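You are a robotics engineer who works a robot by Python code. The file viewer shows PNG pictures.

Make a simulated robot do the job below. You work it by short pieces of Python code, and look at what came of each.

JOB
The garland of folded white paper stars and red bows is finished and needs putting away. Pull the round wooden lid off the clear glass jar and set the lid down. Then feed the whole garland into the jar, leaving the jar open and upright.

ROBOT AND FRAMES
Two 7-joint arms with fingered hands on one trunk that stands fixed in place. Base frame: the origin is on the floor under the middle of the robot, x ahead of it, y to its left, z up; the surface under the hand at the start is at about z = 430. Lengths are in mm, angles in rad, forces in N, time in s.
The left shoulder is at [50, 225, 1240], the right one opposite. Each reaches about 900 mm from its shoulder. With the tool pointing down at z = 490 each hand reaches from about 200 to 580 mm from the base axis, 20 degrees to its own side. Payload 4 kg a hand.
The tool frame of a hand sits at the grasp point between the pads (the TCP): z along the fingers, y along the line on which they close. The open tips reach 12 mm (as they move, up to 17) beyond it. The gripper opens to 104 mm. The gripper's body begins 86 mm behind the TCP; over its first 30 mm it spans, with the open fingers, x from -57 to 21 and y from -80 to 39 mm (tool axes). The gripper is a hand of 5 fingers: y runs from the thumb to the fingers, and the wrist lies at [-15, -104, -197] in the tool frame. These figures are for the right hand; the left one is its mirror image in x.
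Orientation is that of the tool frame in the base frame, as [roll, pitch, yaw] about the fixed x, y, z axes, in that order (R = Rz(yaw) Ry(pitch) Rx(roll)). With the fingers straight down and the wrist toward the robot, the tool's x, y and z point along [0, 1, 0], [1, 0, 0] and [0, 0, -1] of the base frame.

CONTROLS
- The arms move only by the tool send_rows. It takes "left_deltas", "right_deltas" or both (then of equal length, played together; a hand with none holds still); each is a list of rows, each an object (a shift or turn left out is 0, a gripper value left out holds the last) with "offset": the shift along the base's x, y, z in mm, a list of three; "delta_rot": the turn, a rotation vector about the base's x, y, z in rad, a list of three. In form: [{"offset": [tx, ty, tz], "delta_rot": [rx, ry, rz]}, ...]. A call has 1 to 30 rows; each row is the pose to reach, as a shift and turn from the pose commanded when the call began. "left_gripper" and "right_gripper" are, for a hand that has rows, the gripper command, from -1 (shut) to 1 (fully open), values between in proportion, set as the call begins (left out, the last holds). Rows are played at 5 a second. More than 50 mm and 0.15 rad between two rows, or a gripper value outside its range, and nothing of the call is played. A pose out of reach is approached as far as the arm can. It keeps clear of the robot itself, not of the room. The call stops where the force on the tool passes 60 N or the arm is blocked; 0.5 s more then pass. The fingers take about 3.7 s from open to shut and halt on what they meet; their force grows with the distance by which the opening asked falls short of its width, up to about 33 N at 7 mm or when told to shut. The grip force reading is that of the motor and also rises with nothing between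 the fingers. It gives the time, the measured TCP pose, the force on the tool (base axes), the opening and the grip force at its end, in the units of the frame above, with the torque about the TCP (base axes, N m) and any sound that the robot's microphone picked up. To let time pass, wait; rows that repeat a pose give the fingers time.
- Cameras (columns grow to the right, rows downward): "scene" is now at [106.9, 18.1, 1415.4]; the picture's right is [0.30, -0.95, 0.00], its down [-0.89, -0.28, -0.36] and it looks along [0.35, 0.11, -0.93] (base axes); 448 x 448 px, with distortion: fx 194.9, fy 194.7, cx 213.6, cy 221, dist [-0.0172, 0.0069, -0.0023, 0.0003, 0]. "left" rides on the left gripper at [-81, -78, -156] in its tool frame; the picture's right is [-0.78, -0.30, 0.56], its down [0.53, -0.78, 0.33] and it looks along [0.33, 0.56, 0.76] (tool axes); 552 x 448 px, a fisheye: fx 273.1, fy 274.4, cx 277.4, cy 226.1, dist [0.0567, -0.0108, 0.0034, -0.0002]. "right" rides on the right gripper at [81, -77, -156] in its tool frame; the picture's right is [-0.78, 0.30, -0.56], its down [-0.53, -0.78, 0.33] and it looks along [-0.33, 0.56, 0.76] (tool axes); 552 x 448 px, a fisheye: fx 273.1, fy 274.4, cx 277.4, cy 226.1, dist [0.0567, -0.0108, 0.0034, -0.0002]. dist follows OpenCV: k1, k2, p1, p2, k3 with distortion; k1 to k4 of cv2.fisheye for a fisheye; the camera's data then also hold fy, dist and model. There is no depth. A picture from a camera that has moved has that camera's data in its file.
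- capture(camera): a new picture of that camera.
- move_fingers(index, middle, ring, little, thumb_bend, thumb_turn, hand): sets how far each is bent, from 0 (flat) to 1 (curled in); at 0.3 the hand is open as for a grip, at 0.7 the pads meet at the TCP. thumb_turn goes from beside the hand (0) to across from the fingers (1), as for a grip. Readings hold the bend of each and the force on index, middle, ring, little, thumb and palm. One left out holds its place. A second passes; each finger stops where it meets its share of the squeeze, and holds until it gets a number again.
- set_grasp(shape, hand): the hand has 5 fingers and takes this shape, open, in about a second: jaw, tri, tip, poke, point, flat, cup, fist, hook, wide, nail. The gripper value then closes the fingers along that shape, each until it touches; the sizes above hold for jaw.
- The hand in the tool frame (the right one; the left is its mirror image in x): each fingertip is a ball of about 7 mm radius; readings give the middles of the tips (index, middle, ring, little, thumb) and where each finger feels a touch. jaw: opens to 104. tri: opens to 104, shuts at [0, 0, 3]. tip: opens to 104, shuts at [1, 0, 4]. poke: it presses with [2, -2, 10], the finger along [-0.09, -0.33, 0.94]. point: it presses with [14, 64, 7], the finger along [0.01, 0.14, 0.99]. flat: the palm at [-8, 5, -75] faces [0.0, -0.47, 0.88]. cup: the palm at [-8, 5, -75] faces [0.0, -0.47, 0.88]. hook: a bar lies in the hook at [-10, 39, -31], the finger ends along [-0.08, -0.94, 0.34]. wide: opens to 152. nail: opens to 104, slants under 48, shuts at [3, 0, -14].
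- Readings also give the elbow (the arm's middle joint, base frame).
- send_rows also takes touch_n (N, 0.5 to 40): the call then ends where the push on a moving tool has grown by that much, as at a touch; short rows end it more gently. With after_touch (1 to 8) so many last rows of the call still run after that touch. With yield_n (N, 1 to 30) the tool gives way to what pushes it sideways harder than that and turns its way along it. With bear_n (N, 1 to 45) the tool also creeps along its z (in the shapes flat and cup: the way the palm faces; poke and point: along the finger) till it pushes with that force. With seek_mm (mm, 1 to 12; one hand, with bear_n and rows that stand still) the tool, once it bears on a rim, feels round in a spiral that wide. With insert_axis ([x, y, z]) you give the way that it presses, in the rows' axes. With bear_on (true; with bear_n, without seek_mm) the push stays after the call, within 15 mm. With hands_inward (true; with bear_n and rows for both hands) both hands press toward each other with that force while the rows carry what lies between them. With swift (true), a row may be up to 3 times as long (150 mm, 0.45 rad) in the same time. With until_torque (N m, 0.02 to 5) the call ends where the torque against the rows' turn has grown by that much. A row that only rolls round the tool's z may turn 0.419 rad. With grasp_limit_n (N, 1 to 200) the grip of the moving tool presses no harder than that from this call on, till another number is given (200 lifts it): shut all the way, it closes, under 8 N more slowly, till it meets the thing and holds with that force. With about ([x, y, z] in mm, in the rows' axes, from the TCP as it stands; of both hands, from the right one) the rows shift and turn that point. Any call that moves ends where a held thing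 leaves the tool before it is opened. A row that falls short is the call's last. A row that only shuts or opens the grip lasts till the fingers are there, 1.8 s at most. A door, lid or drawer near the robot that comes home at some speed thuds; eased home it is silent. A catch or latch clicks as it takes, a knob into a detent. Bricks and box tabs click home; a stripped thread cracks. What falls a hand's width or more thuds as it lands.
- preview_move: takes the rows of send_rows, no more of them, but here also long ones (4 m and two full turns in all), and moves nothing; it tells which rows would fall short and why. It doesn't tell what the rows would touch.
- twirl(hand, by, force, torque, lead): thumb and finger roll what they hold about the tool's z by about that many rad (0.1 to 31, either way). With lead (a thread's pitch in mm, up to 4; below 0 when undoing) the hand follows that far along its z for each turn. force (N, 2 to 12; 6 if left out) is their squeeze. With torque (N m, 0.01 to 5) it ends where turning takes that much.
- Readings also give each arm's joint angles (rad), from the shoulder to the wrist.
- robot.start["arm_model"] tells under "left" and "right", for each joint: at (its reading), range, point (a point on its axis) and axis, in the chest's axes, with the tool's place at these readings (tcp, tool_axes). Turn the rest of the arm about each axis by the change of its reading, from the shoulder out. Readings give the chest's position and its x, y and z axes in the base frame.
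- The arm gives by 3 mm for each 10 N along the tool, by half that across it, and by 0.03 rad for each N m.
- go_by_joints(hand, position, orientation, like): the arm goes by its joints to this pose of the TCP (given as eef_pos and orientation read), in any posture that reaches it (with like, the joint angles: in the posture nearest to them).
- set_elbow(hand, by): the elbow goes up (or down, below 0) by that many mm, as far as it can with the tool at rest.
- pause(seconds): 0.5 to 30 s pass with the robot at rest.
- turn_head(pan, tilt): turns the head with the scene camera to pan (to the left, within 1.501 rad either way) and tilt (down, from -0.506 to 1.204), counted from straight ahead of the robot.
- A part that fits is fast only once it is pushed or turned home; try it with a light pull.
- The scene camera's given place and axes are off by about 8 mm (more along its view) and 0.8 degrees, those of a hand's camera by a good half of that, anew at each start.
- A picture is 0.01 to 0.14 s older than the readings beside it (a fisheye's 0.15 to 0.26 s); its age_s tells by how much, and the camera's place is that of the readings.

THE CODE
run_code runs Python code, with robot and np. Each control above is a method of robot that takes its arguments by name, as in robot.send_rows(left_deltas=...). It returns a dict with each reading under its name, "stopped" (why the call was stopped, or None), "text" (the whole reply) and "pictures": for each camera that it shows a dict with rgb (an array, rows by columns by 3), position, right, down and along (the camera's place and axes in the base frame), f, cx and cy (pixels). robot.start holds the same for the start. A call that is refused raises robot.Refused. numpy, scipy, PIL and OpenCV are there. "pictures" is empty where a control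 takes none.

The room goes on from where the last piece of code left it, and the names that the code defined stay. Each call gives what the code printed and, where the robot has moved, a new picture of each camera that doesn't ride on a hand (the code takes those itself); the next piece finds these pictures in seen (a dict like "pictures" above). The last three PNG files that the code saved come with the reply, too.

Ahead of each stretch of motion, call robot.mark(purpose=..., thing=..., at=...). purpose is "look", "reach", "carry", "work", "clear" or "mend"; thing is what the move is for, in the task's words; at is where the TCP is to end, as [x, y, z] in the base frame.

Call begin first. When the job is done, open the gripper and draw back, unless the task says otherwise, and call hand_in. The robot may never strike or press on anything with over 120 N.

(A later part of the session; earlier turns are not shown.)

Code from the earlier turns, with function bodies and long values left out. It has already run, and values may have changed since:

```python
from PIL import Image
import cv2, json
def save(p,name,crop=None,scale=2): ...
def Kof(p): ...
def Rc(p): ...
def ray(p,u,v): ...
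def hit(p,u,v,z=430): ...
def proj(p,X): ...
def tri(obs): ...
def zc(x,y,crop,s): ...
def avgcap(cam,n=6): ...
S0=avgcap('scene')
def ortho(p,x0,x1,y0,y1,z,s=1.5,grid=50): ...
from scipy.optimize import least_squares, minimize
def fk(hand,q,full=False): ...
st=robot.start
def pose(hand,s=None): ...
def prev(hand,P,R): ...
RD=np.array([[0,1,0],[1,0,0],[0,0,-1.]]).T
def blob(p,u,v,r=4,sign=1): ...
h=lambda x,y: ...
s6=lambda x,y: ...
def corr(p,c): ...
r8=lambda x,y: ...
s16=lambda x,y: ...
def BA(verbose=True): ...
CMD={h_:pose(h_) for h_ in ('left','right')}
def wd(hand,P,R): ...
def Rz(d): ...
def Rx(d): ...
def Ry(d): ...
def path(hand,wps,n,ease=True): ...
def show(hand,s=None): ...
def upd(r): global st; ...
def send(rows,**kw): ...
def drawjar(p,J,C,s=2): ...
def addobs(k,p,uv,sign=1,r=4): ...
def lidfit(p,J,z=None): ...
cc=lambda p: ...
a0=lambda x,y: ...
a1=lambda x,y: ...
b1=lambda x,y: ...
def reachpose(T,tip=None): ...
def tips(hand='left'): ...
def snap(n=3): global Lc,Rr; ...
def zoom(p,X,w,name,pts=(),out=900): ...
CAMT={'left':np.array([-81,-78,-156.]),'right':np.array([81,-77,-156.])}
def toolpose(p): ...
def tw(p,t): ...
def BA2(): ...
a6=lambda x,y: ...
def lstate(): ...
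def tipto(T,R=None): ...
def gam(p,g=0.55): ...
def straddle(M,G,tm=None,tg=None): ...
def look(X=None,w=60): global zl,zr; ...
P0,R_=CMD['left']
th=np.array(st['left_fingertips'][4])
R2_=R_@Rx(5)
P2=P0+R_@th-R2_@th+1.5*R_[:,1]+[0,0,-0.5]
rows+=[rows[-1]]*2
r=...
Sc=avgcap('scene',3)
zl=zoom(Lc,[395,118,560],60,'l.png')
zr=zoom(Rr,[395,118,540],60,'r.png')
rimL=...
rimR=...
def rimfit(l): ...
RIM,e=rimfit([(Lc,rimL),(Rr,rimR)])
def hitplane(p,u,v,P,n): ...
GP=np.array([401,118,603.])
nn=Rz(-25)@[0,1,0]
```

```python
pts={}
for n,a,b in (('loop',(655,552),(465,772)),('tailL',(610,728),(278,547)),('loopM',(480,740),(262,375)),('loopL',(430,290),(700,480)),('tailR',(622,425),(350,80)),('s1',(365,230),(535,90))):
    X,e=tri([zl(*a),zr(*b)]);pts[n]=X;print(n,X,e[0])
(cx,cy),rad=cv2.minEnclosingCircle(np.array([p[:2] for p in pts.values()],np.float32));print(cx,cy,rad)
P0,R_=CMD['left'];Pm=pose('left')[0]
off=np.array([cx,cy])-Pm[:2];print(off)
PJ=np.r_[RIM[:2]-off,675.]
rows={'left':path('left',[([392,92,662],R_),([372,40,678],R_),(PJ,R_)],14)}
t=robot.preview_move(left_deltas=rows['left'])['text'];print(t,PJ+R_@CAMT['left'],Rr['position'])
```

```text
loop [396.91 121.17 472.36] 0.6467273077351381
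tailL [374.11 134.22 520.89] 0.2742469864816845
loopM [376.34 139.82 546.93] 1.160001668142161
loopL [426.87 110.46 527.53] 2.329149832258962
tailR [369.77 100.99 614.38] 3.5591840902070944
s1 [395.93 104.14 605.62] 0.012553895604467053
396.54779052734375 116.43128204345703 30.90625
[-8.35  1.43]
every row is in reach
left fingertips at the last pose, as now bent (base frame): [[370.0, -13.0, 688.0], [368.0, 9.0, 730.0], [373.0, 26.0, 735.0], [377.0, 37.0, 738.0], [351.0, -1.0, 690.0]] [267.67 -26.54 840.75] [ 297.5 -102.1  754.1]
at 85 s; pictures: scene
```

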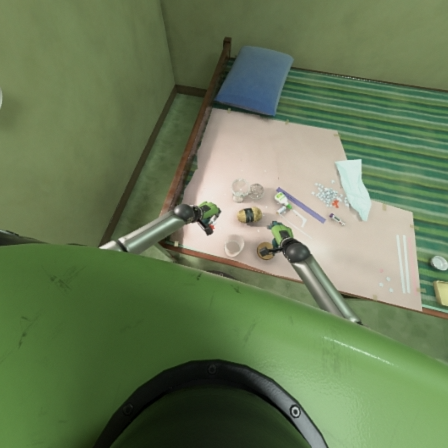

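```python
RJ=Rz(7)@R_;o2=(Rz(7)@np.r_[off,0])[:2];PJ=np.r_[RIM[:2]-o2,672.]
robot.mark(purpose='carry',thing='garland',at=PJ.tolist())
r=send({'left':path('left',[([394,95,660],Rz(3)@R_),([373,40,678],RJ),(PJ,RJ)],15)});lstate();print(st['left_opening'])
snap(1);zl=zoom(Lc,[355,-5,580],100,'l.png');save(Rr,'r.png')
```

```text
t 88.5 stopped: None
tips [[370.8, -10.8, 684.5], [365.7, 11.8, 727.0], [368.4, 27.7, 730.6]] wd 466.3 F [0.3, 0.1, -0.1] ff [4.5, 0.0, 0.0, 0.0, 4.4, 0.0] bend [0.75, 1.0, 1.0, 1.0, 0.5, 1.0] q [-0.105, 0.208, -0.705, 1.756, -0.082, -0.906, 0.517]
touch [[365.2, -9.4, 679.6], None, None, None, [352.3, -7.0, 679.4]]
6.3
at 89 s; pictures: scene, l.png, r.png
```

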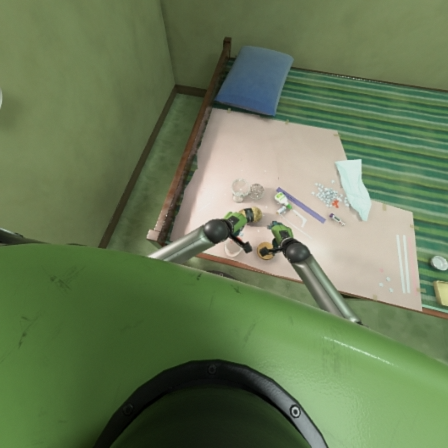

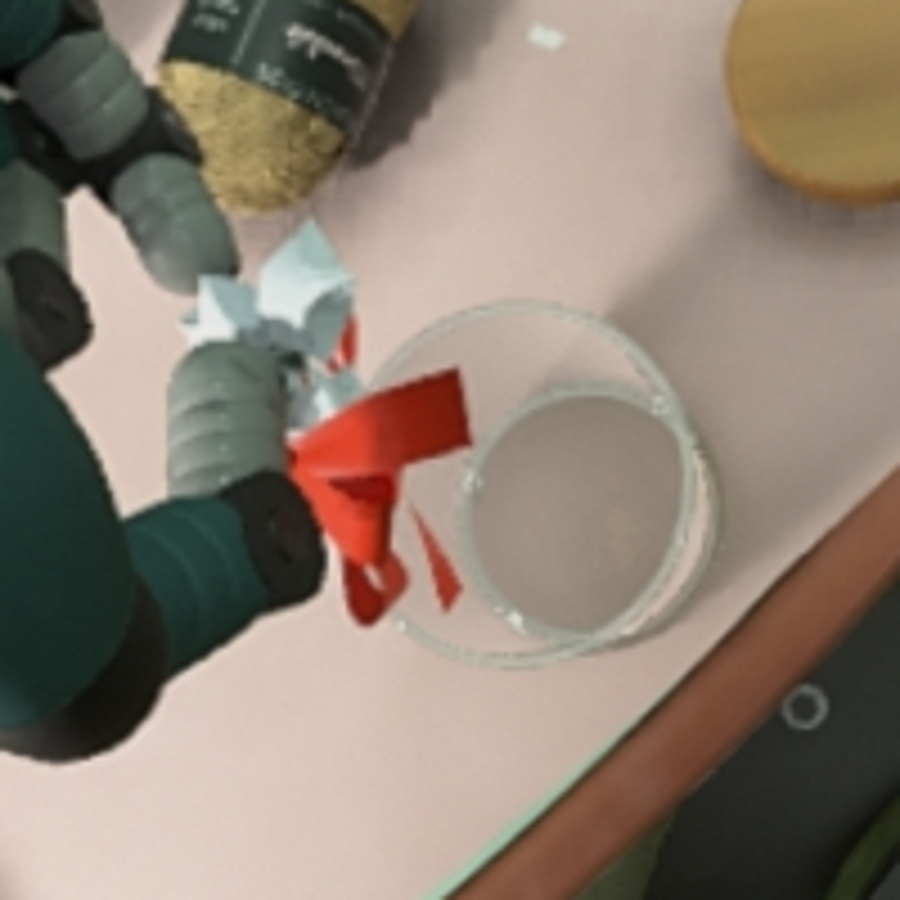

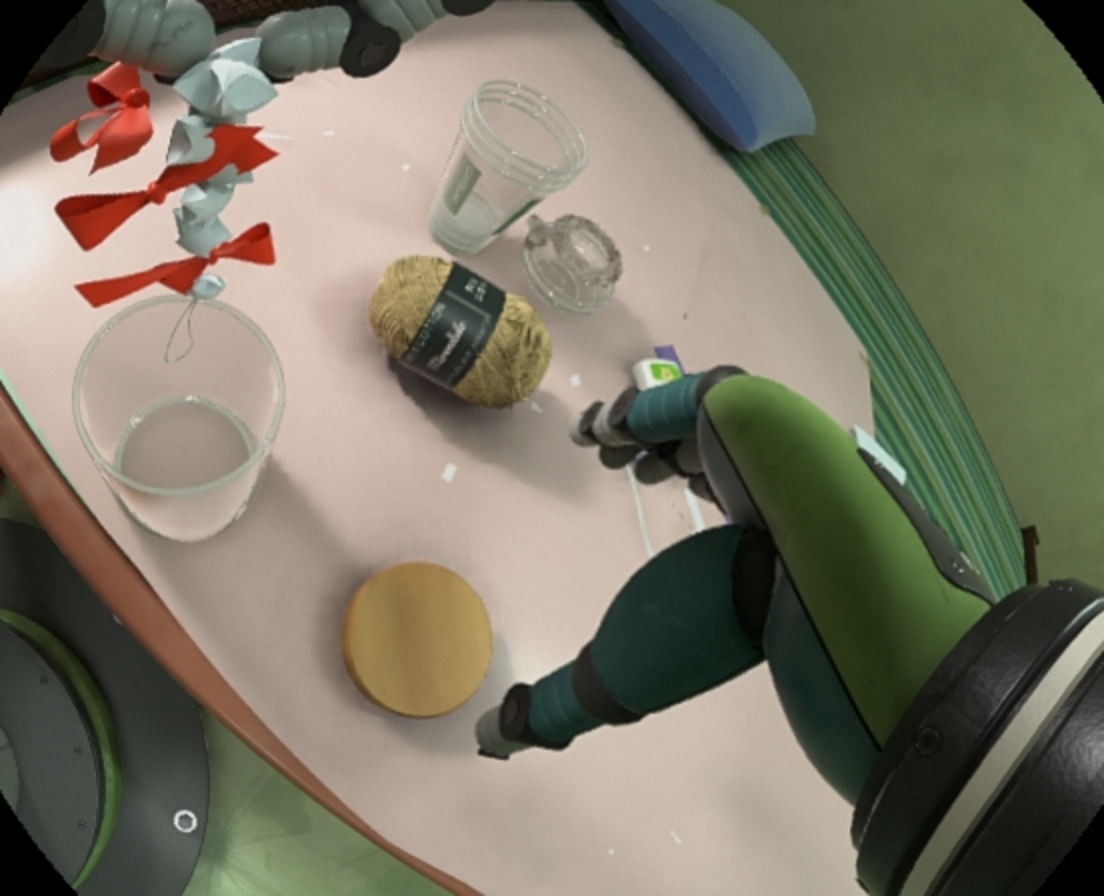

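```python
q=cc(Rr)
for n,a,b in (('tailL',(453,600),(86,296)),('loopM',(375,605),(70,228)),('loopL',(348,325),(271,243))): X,e=tri([zl(*a),(q,*h(*b))]);print(n,X,e[0],np.hypot(*(X[:2]-RIM[:2])))
robot.mark(purpose='carry',thing='garland',at=[PJ[0],PJ[1]-2,545])
r=send({'left':path('left',[([PJ[0]+1,PJ[1]-2,545],RJ)],13)});lstate();print(st['left_opening'])
snap(1);zl=zoom(Lc,[355,-5,520],120,'l.png');zr=zoom(Rr,[355,-5,520],100,'r.png')
```

```text
tailL [329.46  11.97 594.81] 0.2133195109414597 30.47688126591725
loopM [331.47  17.81 620.28] 0.9879204274199272 32.6202824466372
loopL [382.89  -9.33 608.46] 2.06256657656208 28.47666680039733
t 91.9 stopped: None
tips [[371.3, -14.0, 558.3], [366.1, 8.7, 600.7], [368.8, 24.7, 604.3]] wd 573.9 F [0.0, -0.6, -0.1] ff [4.6, 0.0, 0.0, 0.1, 4.6, 0.0] bend [0.75, 1.0, 1.0, 1.0, 0.5, 1.0] q [-0.026, 0.129, -0.745, 1.258, -0.178, -0.522, 0.634]
touch [[365.3, -12.1, 553.1], None, None, None, [353.5, -10.6, 552.6]]
6.3
at 92 s; pictures: scene, l.png, r.png
```

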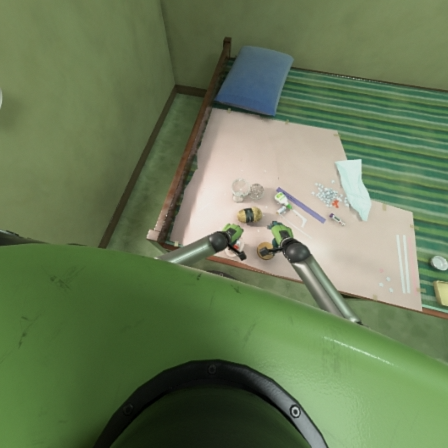

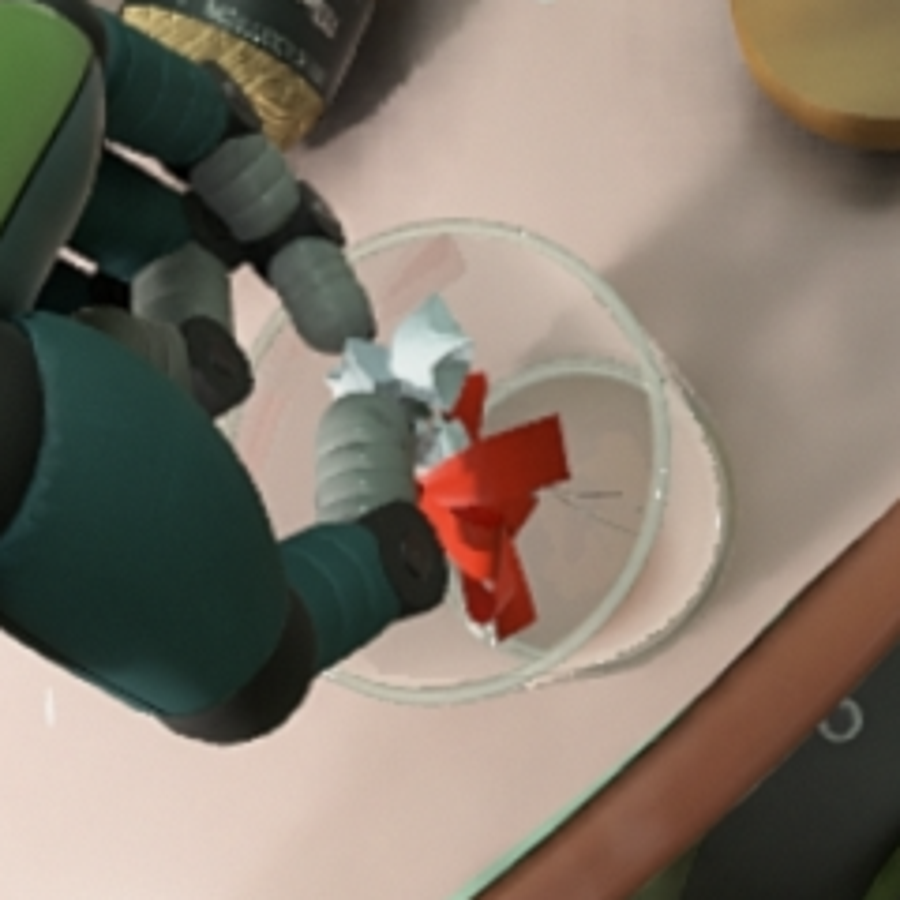

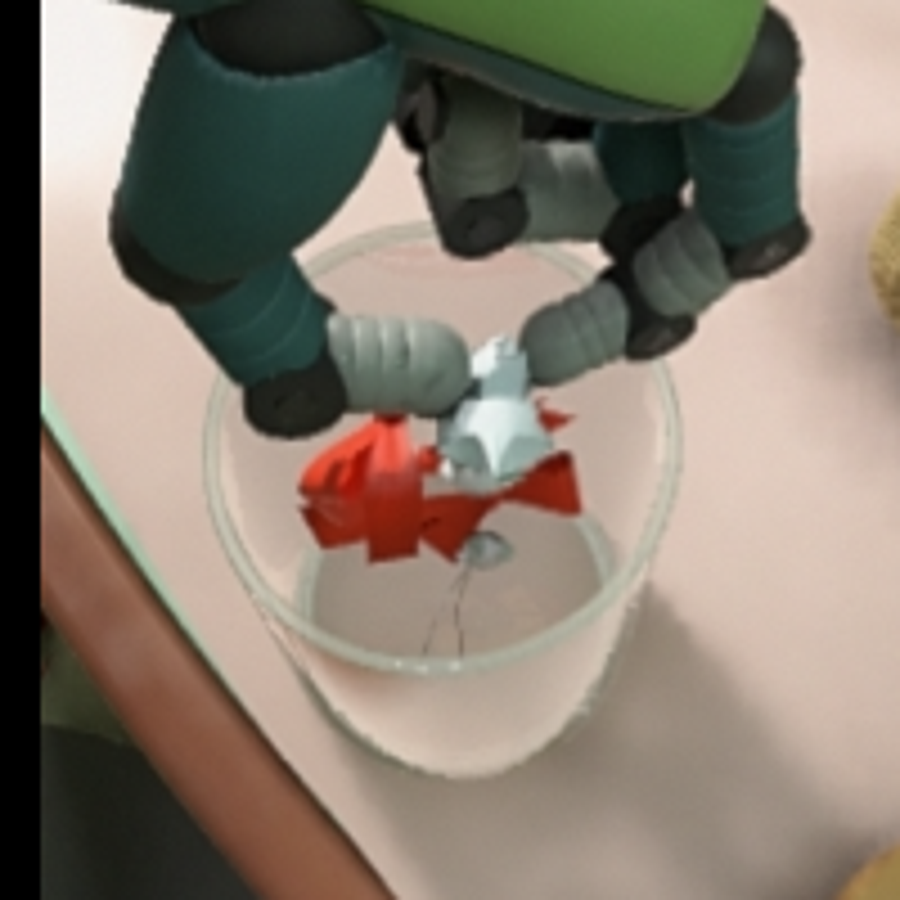

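```python
P0,R_=CMD['left']
robot.mark(purpose='carry',thing='garland',at=(P0+[5,11,-14]).tolist())
r=send({'left':path('left',[(P0+[5,11,-14],R_)],5)});lstate()
snap(1);zr=zoom(Rr,[355,-5,520],100,'s.png')
robot.mark(purpose='clear',thing='garland',at=(P0+[5,11,20]).tolist())
r=send({'left':[{'offset':[0,0,0]}]},left_gripper=-0.35);lstate();print(st['left_opening'],[l for l in r['text'].split('\n') if 'heard' in l])
robot.capture(camera='left');snap(1);zl=zoom(Lc,[355,-5,520],120,'l.png');zr=zoom(Rr,[355,-5,520],100,'r.png')
```

```text
t 93.3 stopped: None
tips [[378.1, -3.5, 544.1], [373.0, 19.2, 586.5], [375.7, 35.1, 590.1]] wd 586.2 F [-0.4, -0.4, 0.6] ff [4.6, 0.0, 0.0, 0.1, 4.5, 0.0] bend [0.75, 1.0, 1.0, 1.0, 0.5, 1.0] q [-0.002, 0.134, -0.744, 1.19, -0.157, -0.468, 0.63]
touch [[372.8, -2.4, 539.5], None, None, None, [359.8, -0.2, 538.5]]
t 95.0 stopped: None
tips [[392.0, -5.6, 544.4], [370.4, 17.4, 576.4], [372.4, 35.9, 582.3]] wd 586.1 F [1.1, -0.2, 0.0] ff [0.0, 0.1, 0.1, 0.0, 0.0, 0.0] bend [0.68, 0.93, 0.96, 0.97, 0.49, 1.0] q [-0.002, 0.134, -0.744, 1.192, -0.157, -0.468, 0.63]
34.0 []
at 95 s; pictures: scene, s.png, l.png, r.png
```

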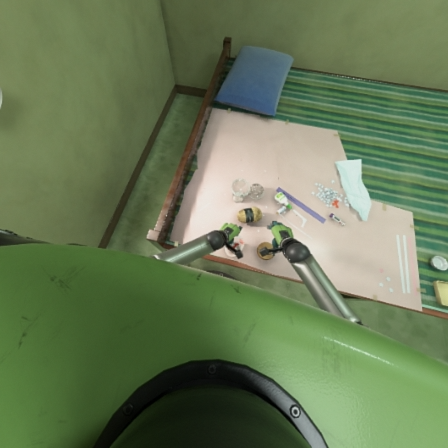

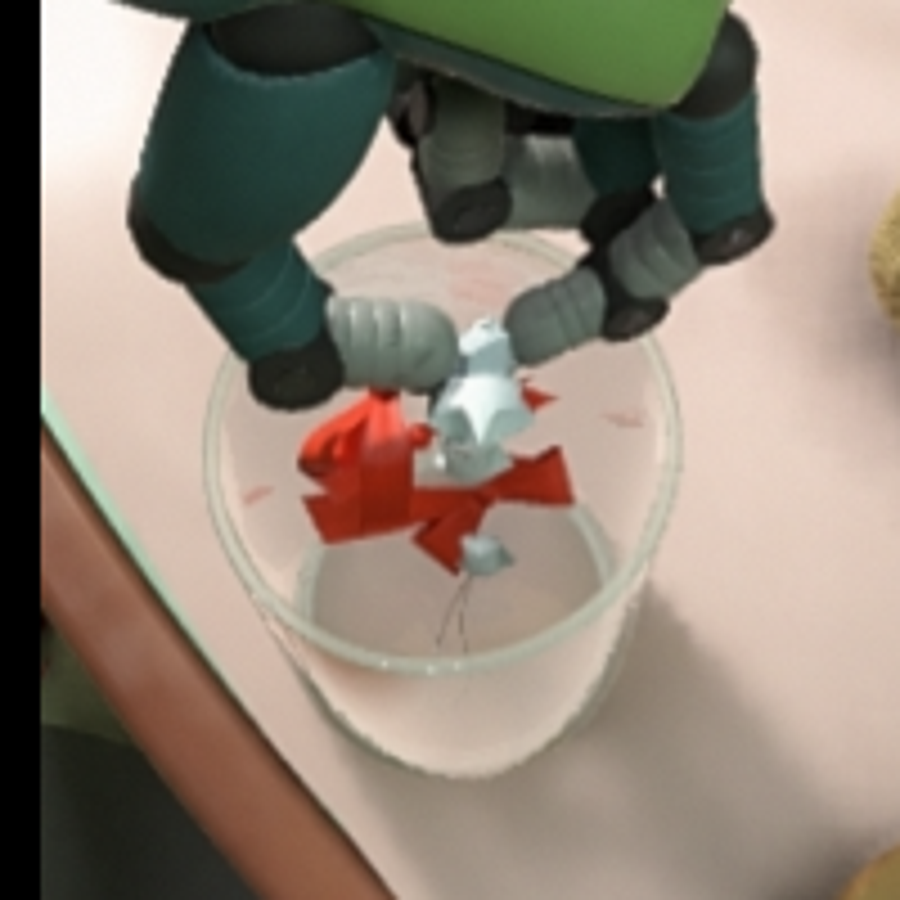

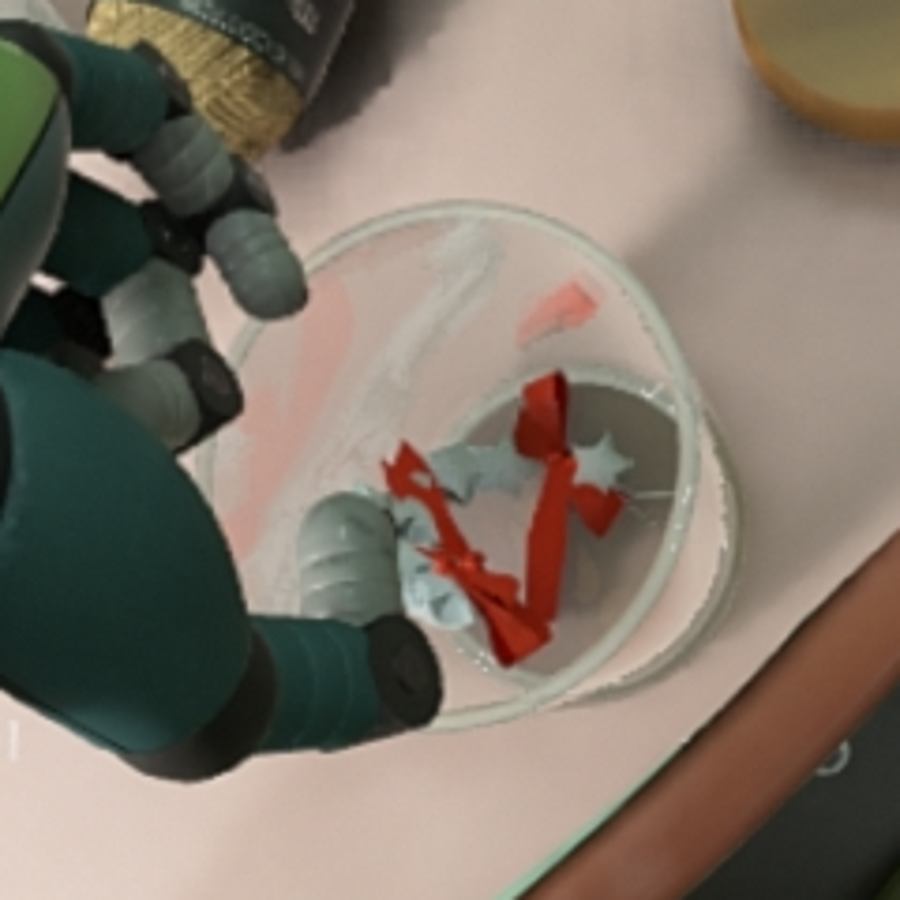

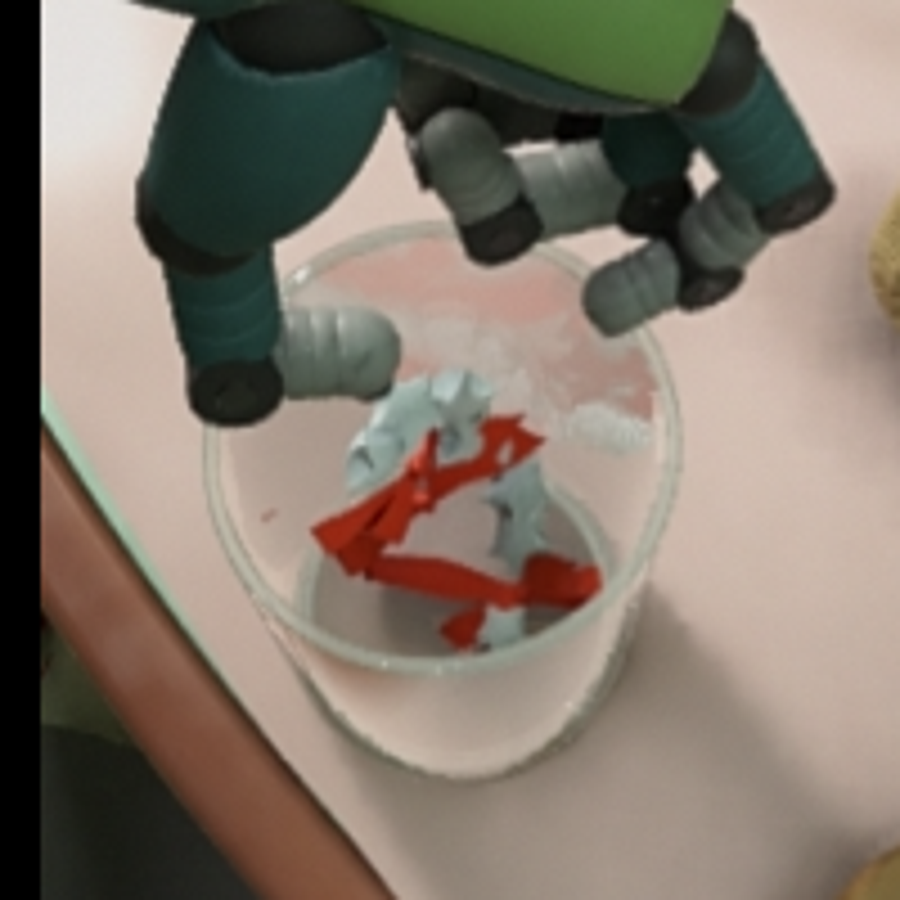

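```python
print('end star',tri([zl(445,605),zr(368,462)]),'tailM',tri([zl(392,452),zr(535,425)]),'knotL',tri([zl(562,465),zr(512,597)]),'top',tri([zl(435,555),zr(425,455)]))
P0,R_=CMD['left']
robot.mark(purpose='clear',thing='garland and clear glass jar',at=[400,140,660])
r=send({'left':path('left',[(P0+[0,8,50],R_)],4,ease=False)})
r=send({'left':path('left',[([400,140,660],R_)],8)},left_gripper=1);print(st['left_opening'],st['left_finger forces'])
robot.capture(camera='left');snap(2);save(Lc,'l.png');zr=zoom(Rr,[355,-5,500],90,'r.png')
Sc=avgcap('scene',3);Image.fromarray(np.hstack([S0['rgb'][140:280,165:335],Sc['rgb'][140:280,165:335]])).resize((1360,560),Image.BICUBIC).save('s.png')
```

```text
end star (array([350.02,  25.76, 467.4 ]), [0.6538722593473123, 0.6538722593472578]) tailM (array([391.88,  15.44, 455.43]), [0.7120068228712056, 0.7120068228711925]) knotL (array([365.35, -12.46, 435.82]), [0.6480057553728836, 0.6480057553727773]) top (array([363.47,  22.51, 459.23]), [0.24555929746162855, 0.2455592974616209])
t 96.3 stopped: None
t 98.3 stopped: None
95.6 [0.0, 0.1, 0.1, 0.1, 0.0, 0.1]
at 100 s; pictures: scene, l.png, r.png, s.png
```

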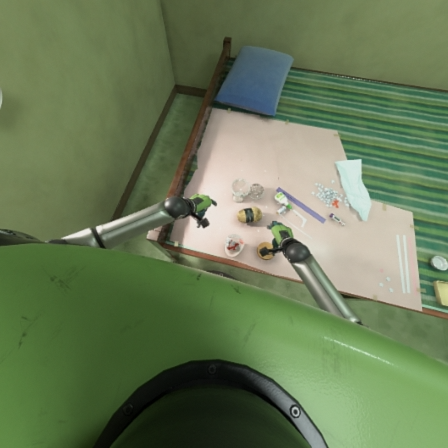

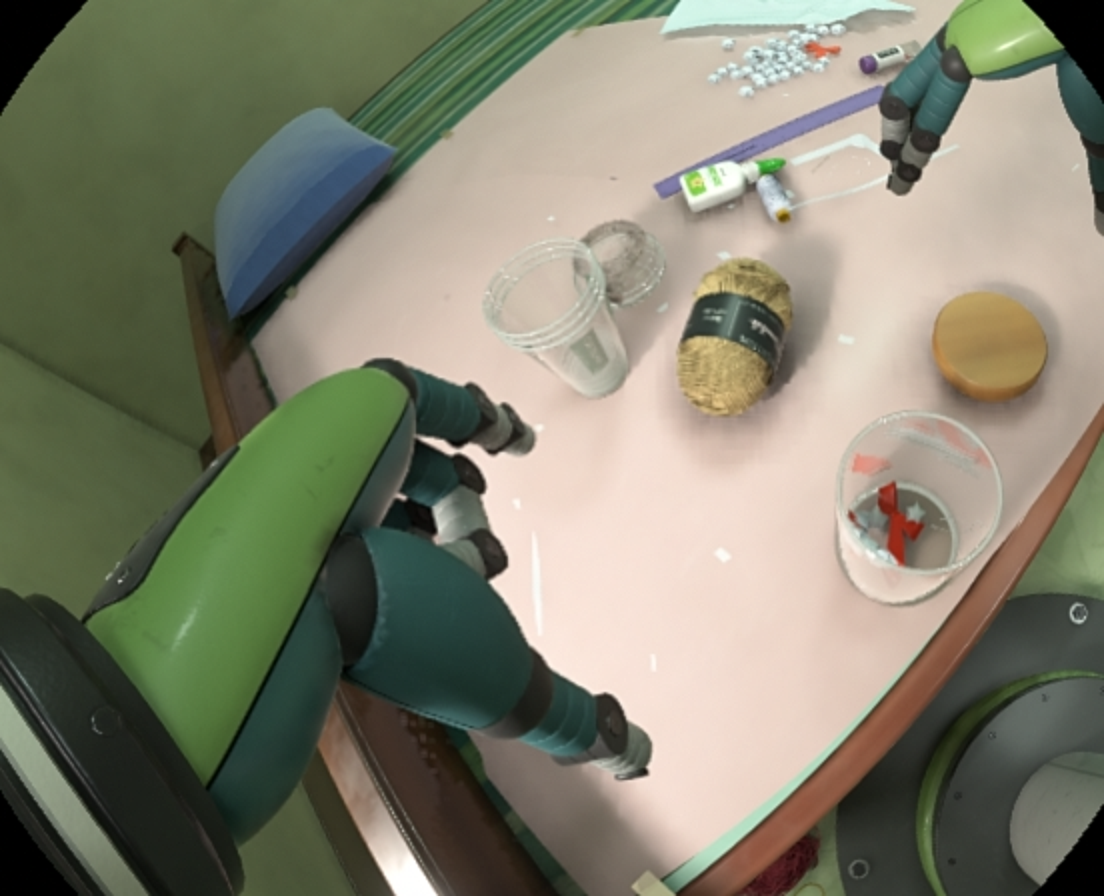

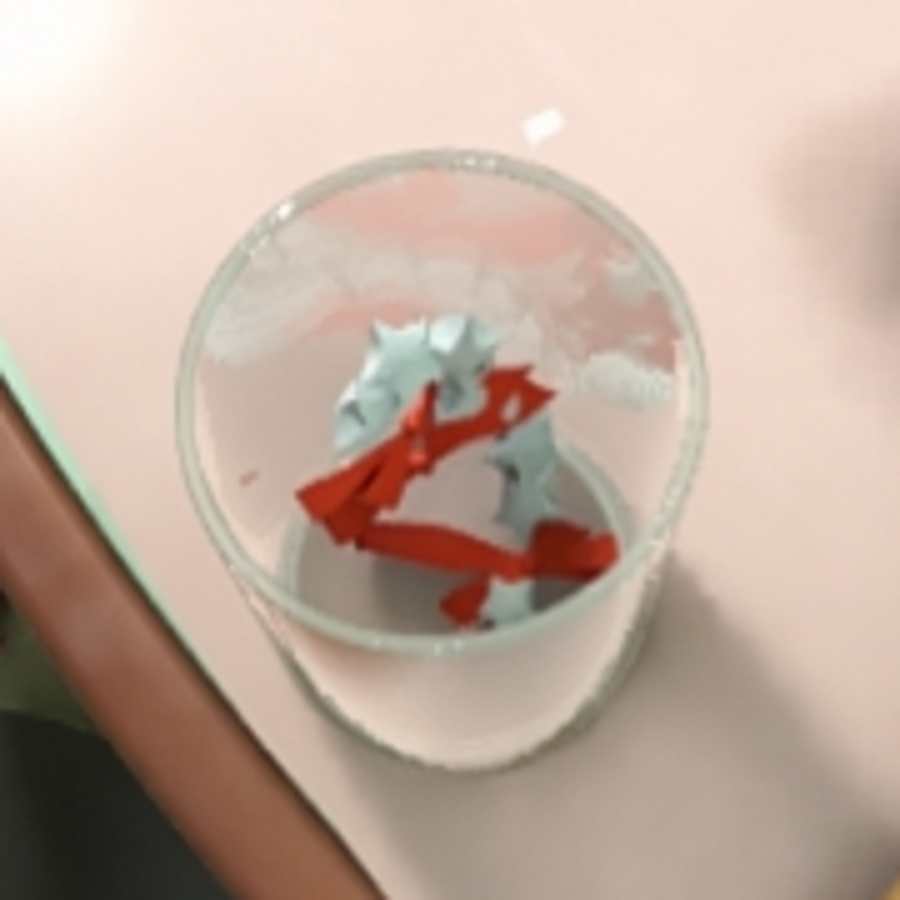

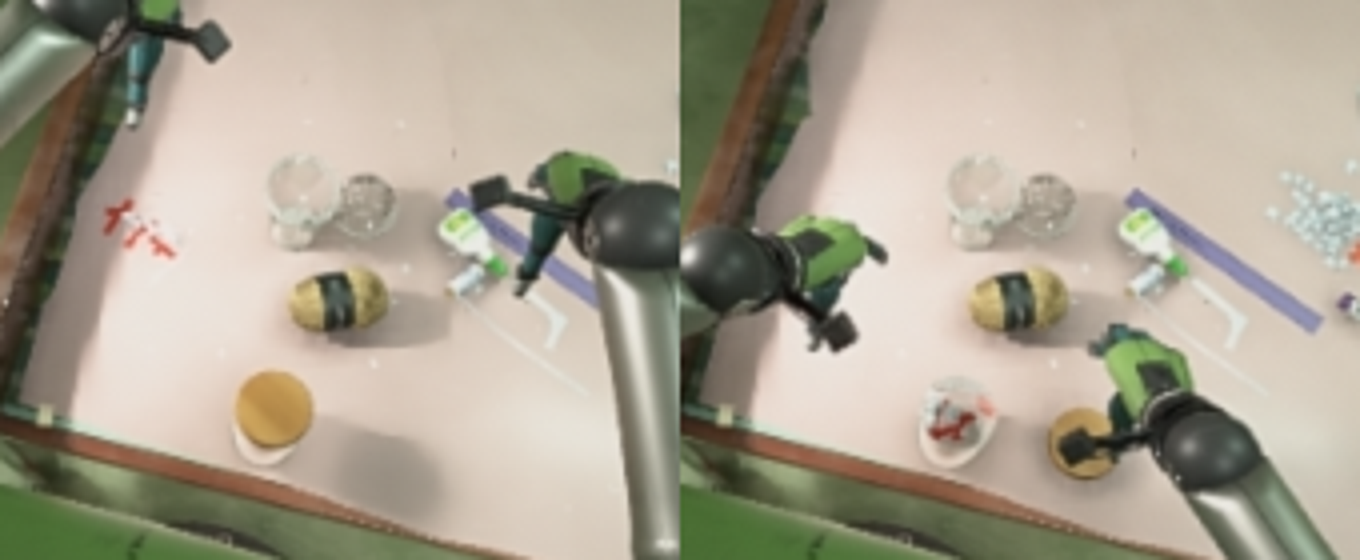

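Request:
hand_in()

```text
Handed in.
```

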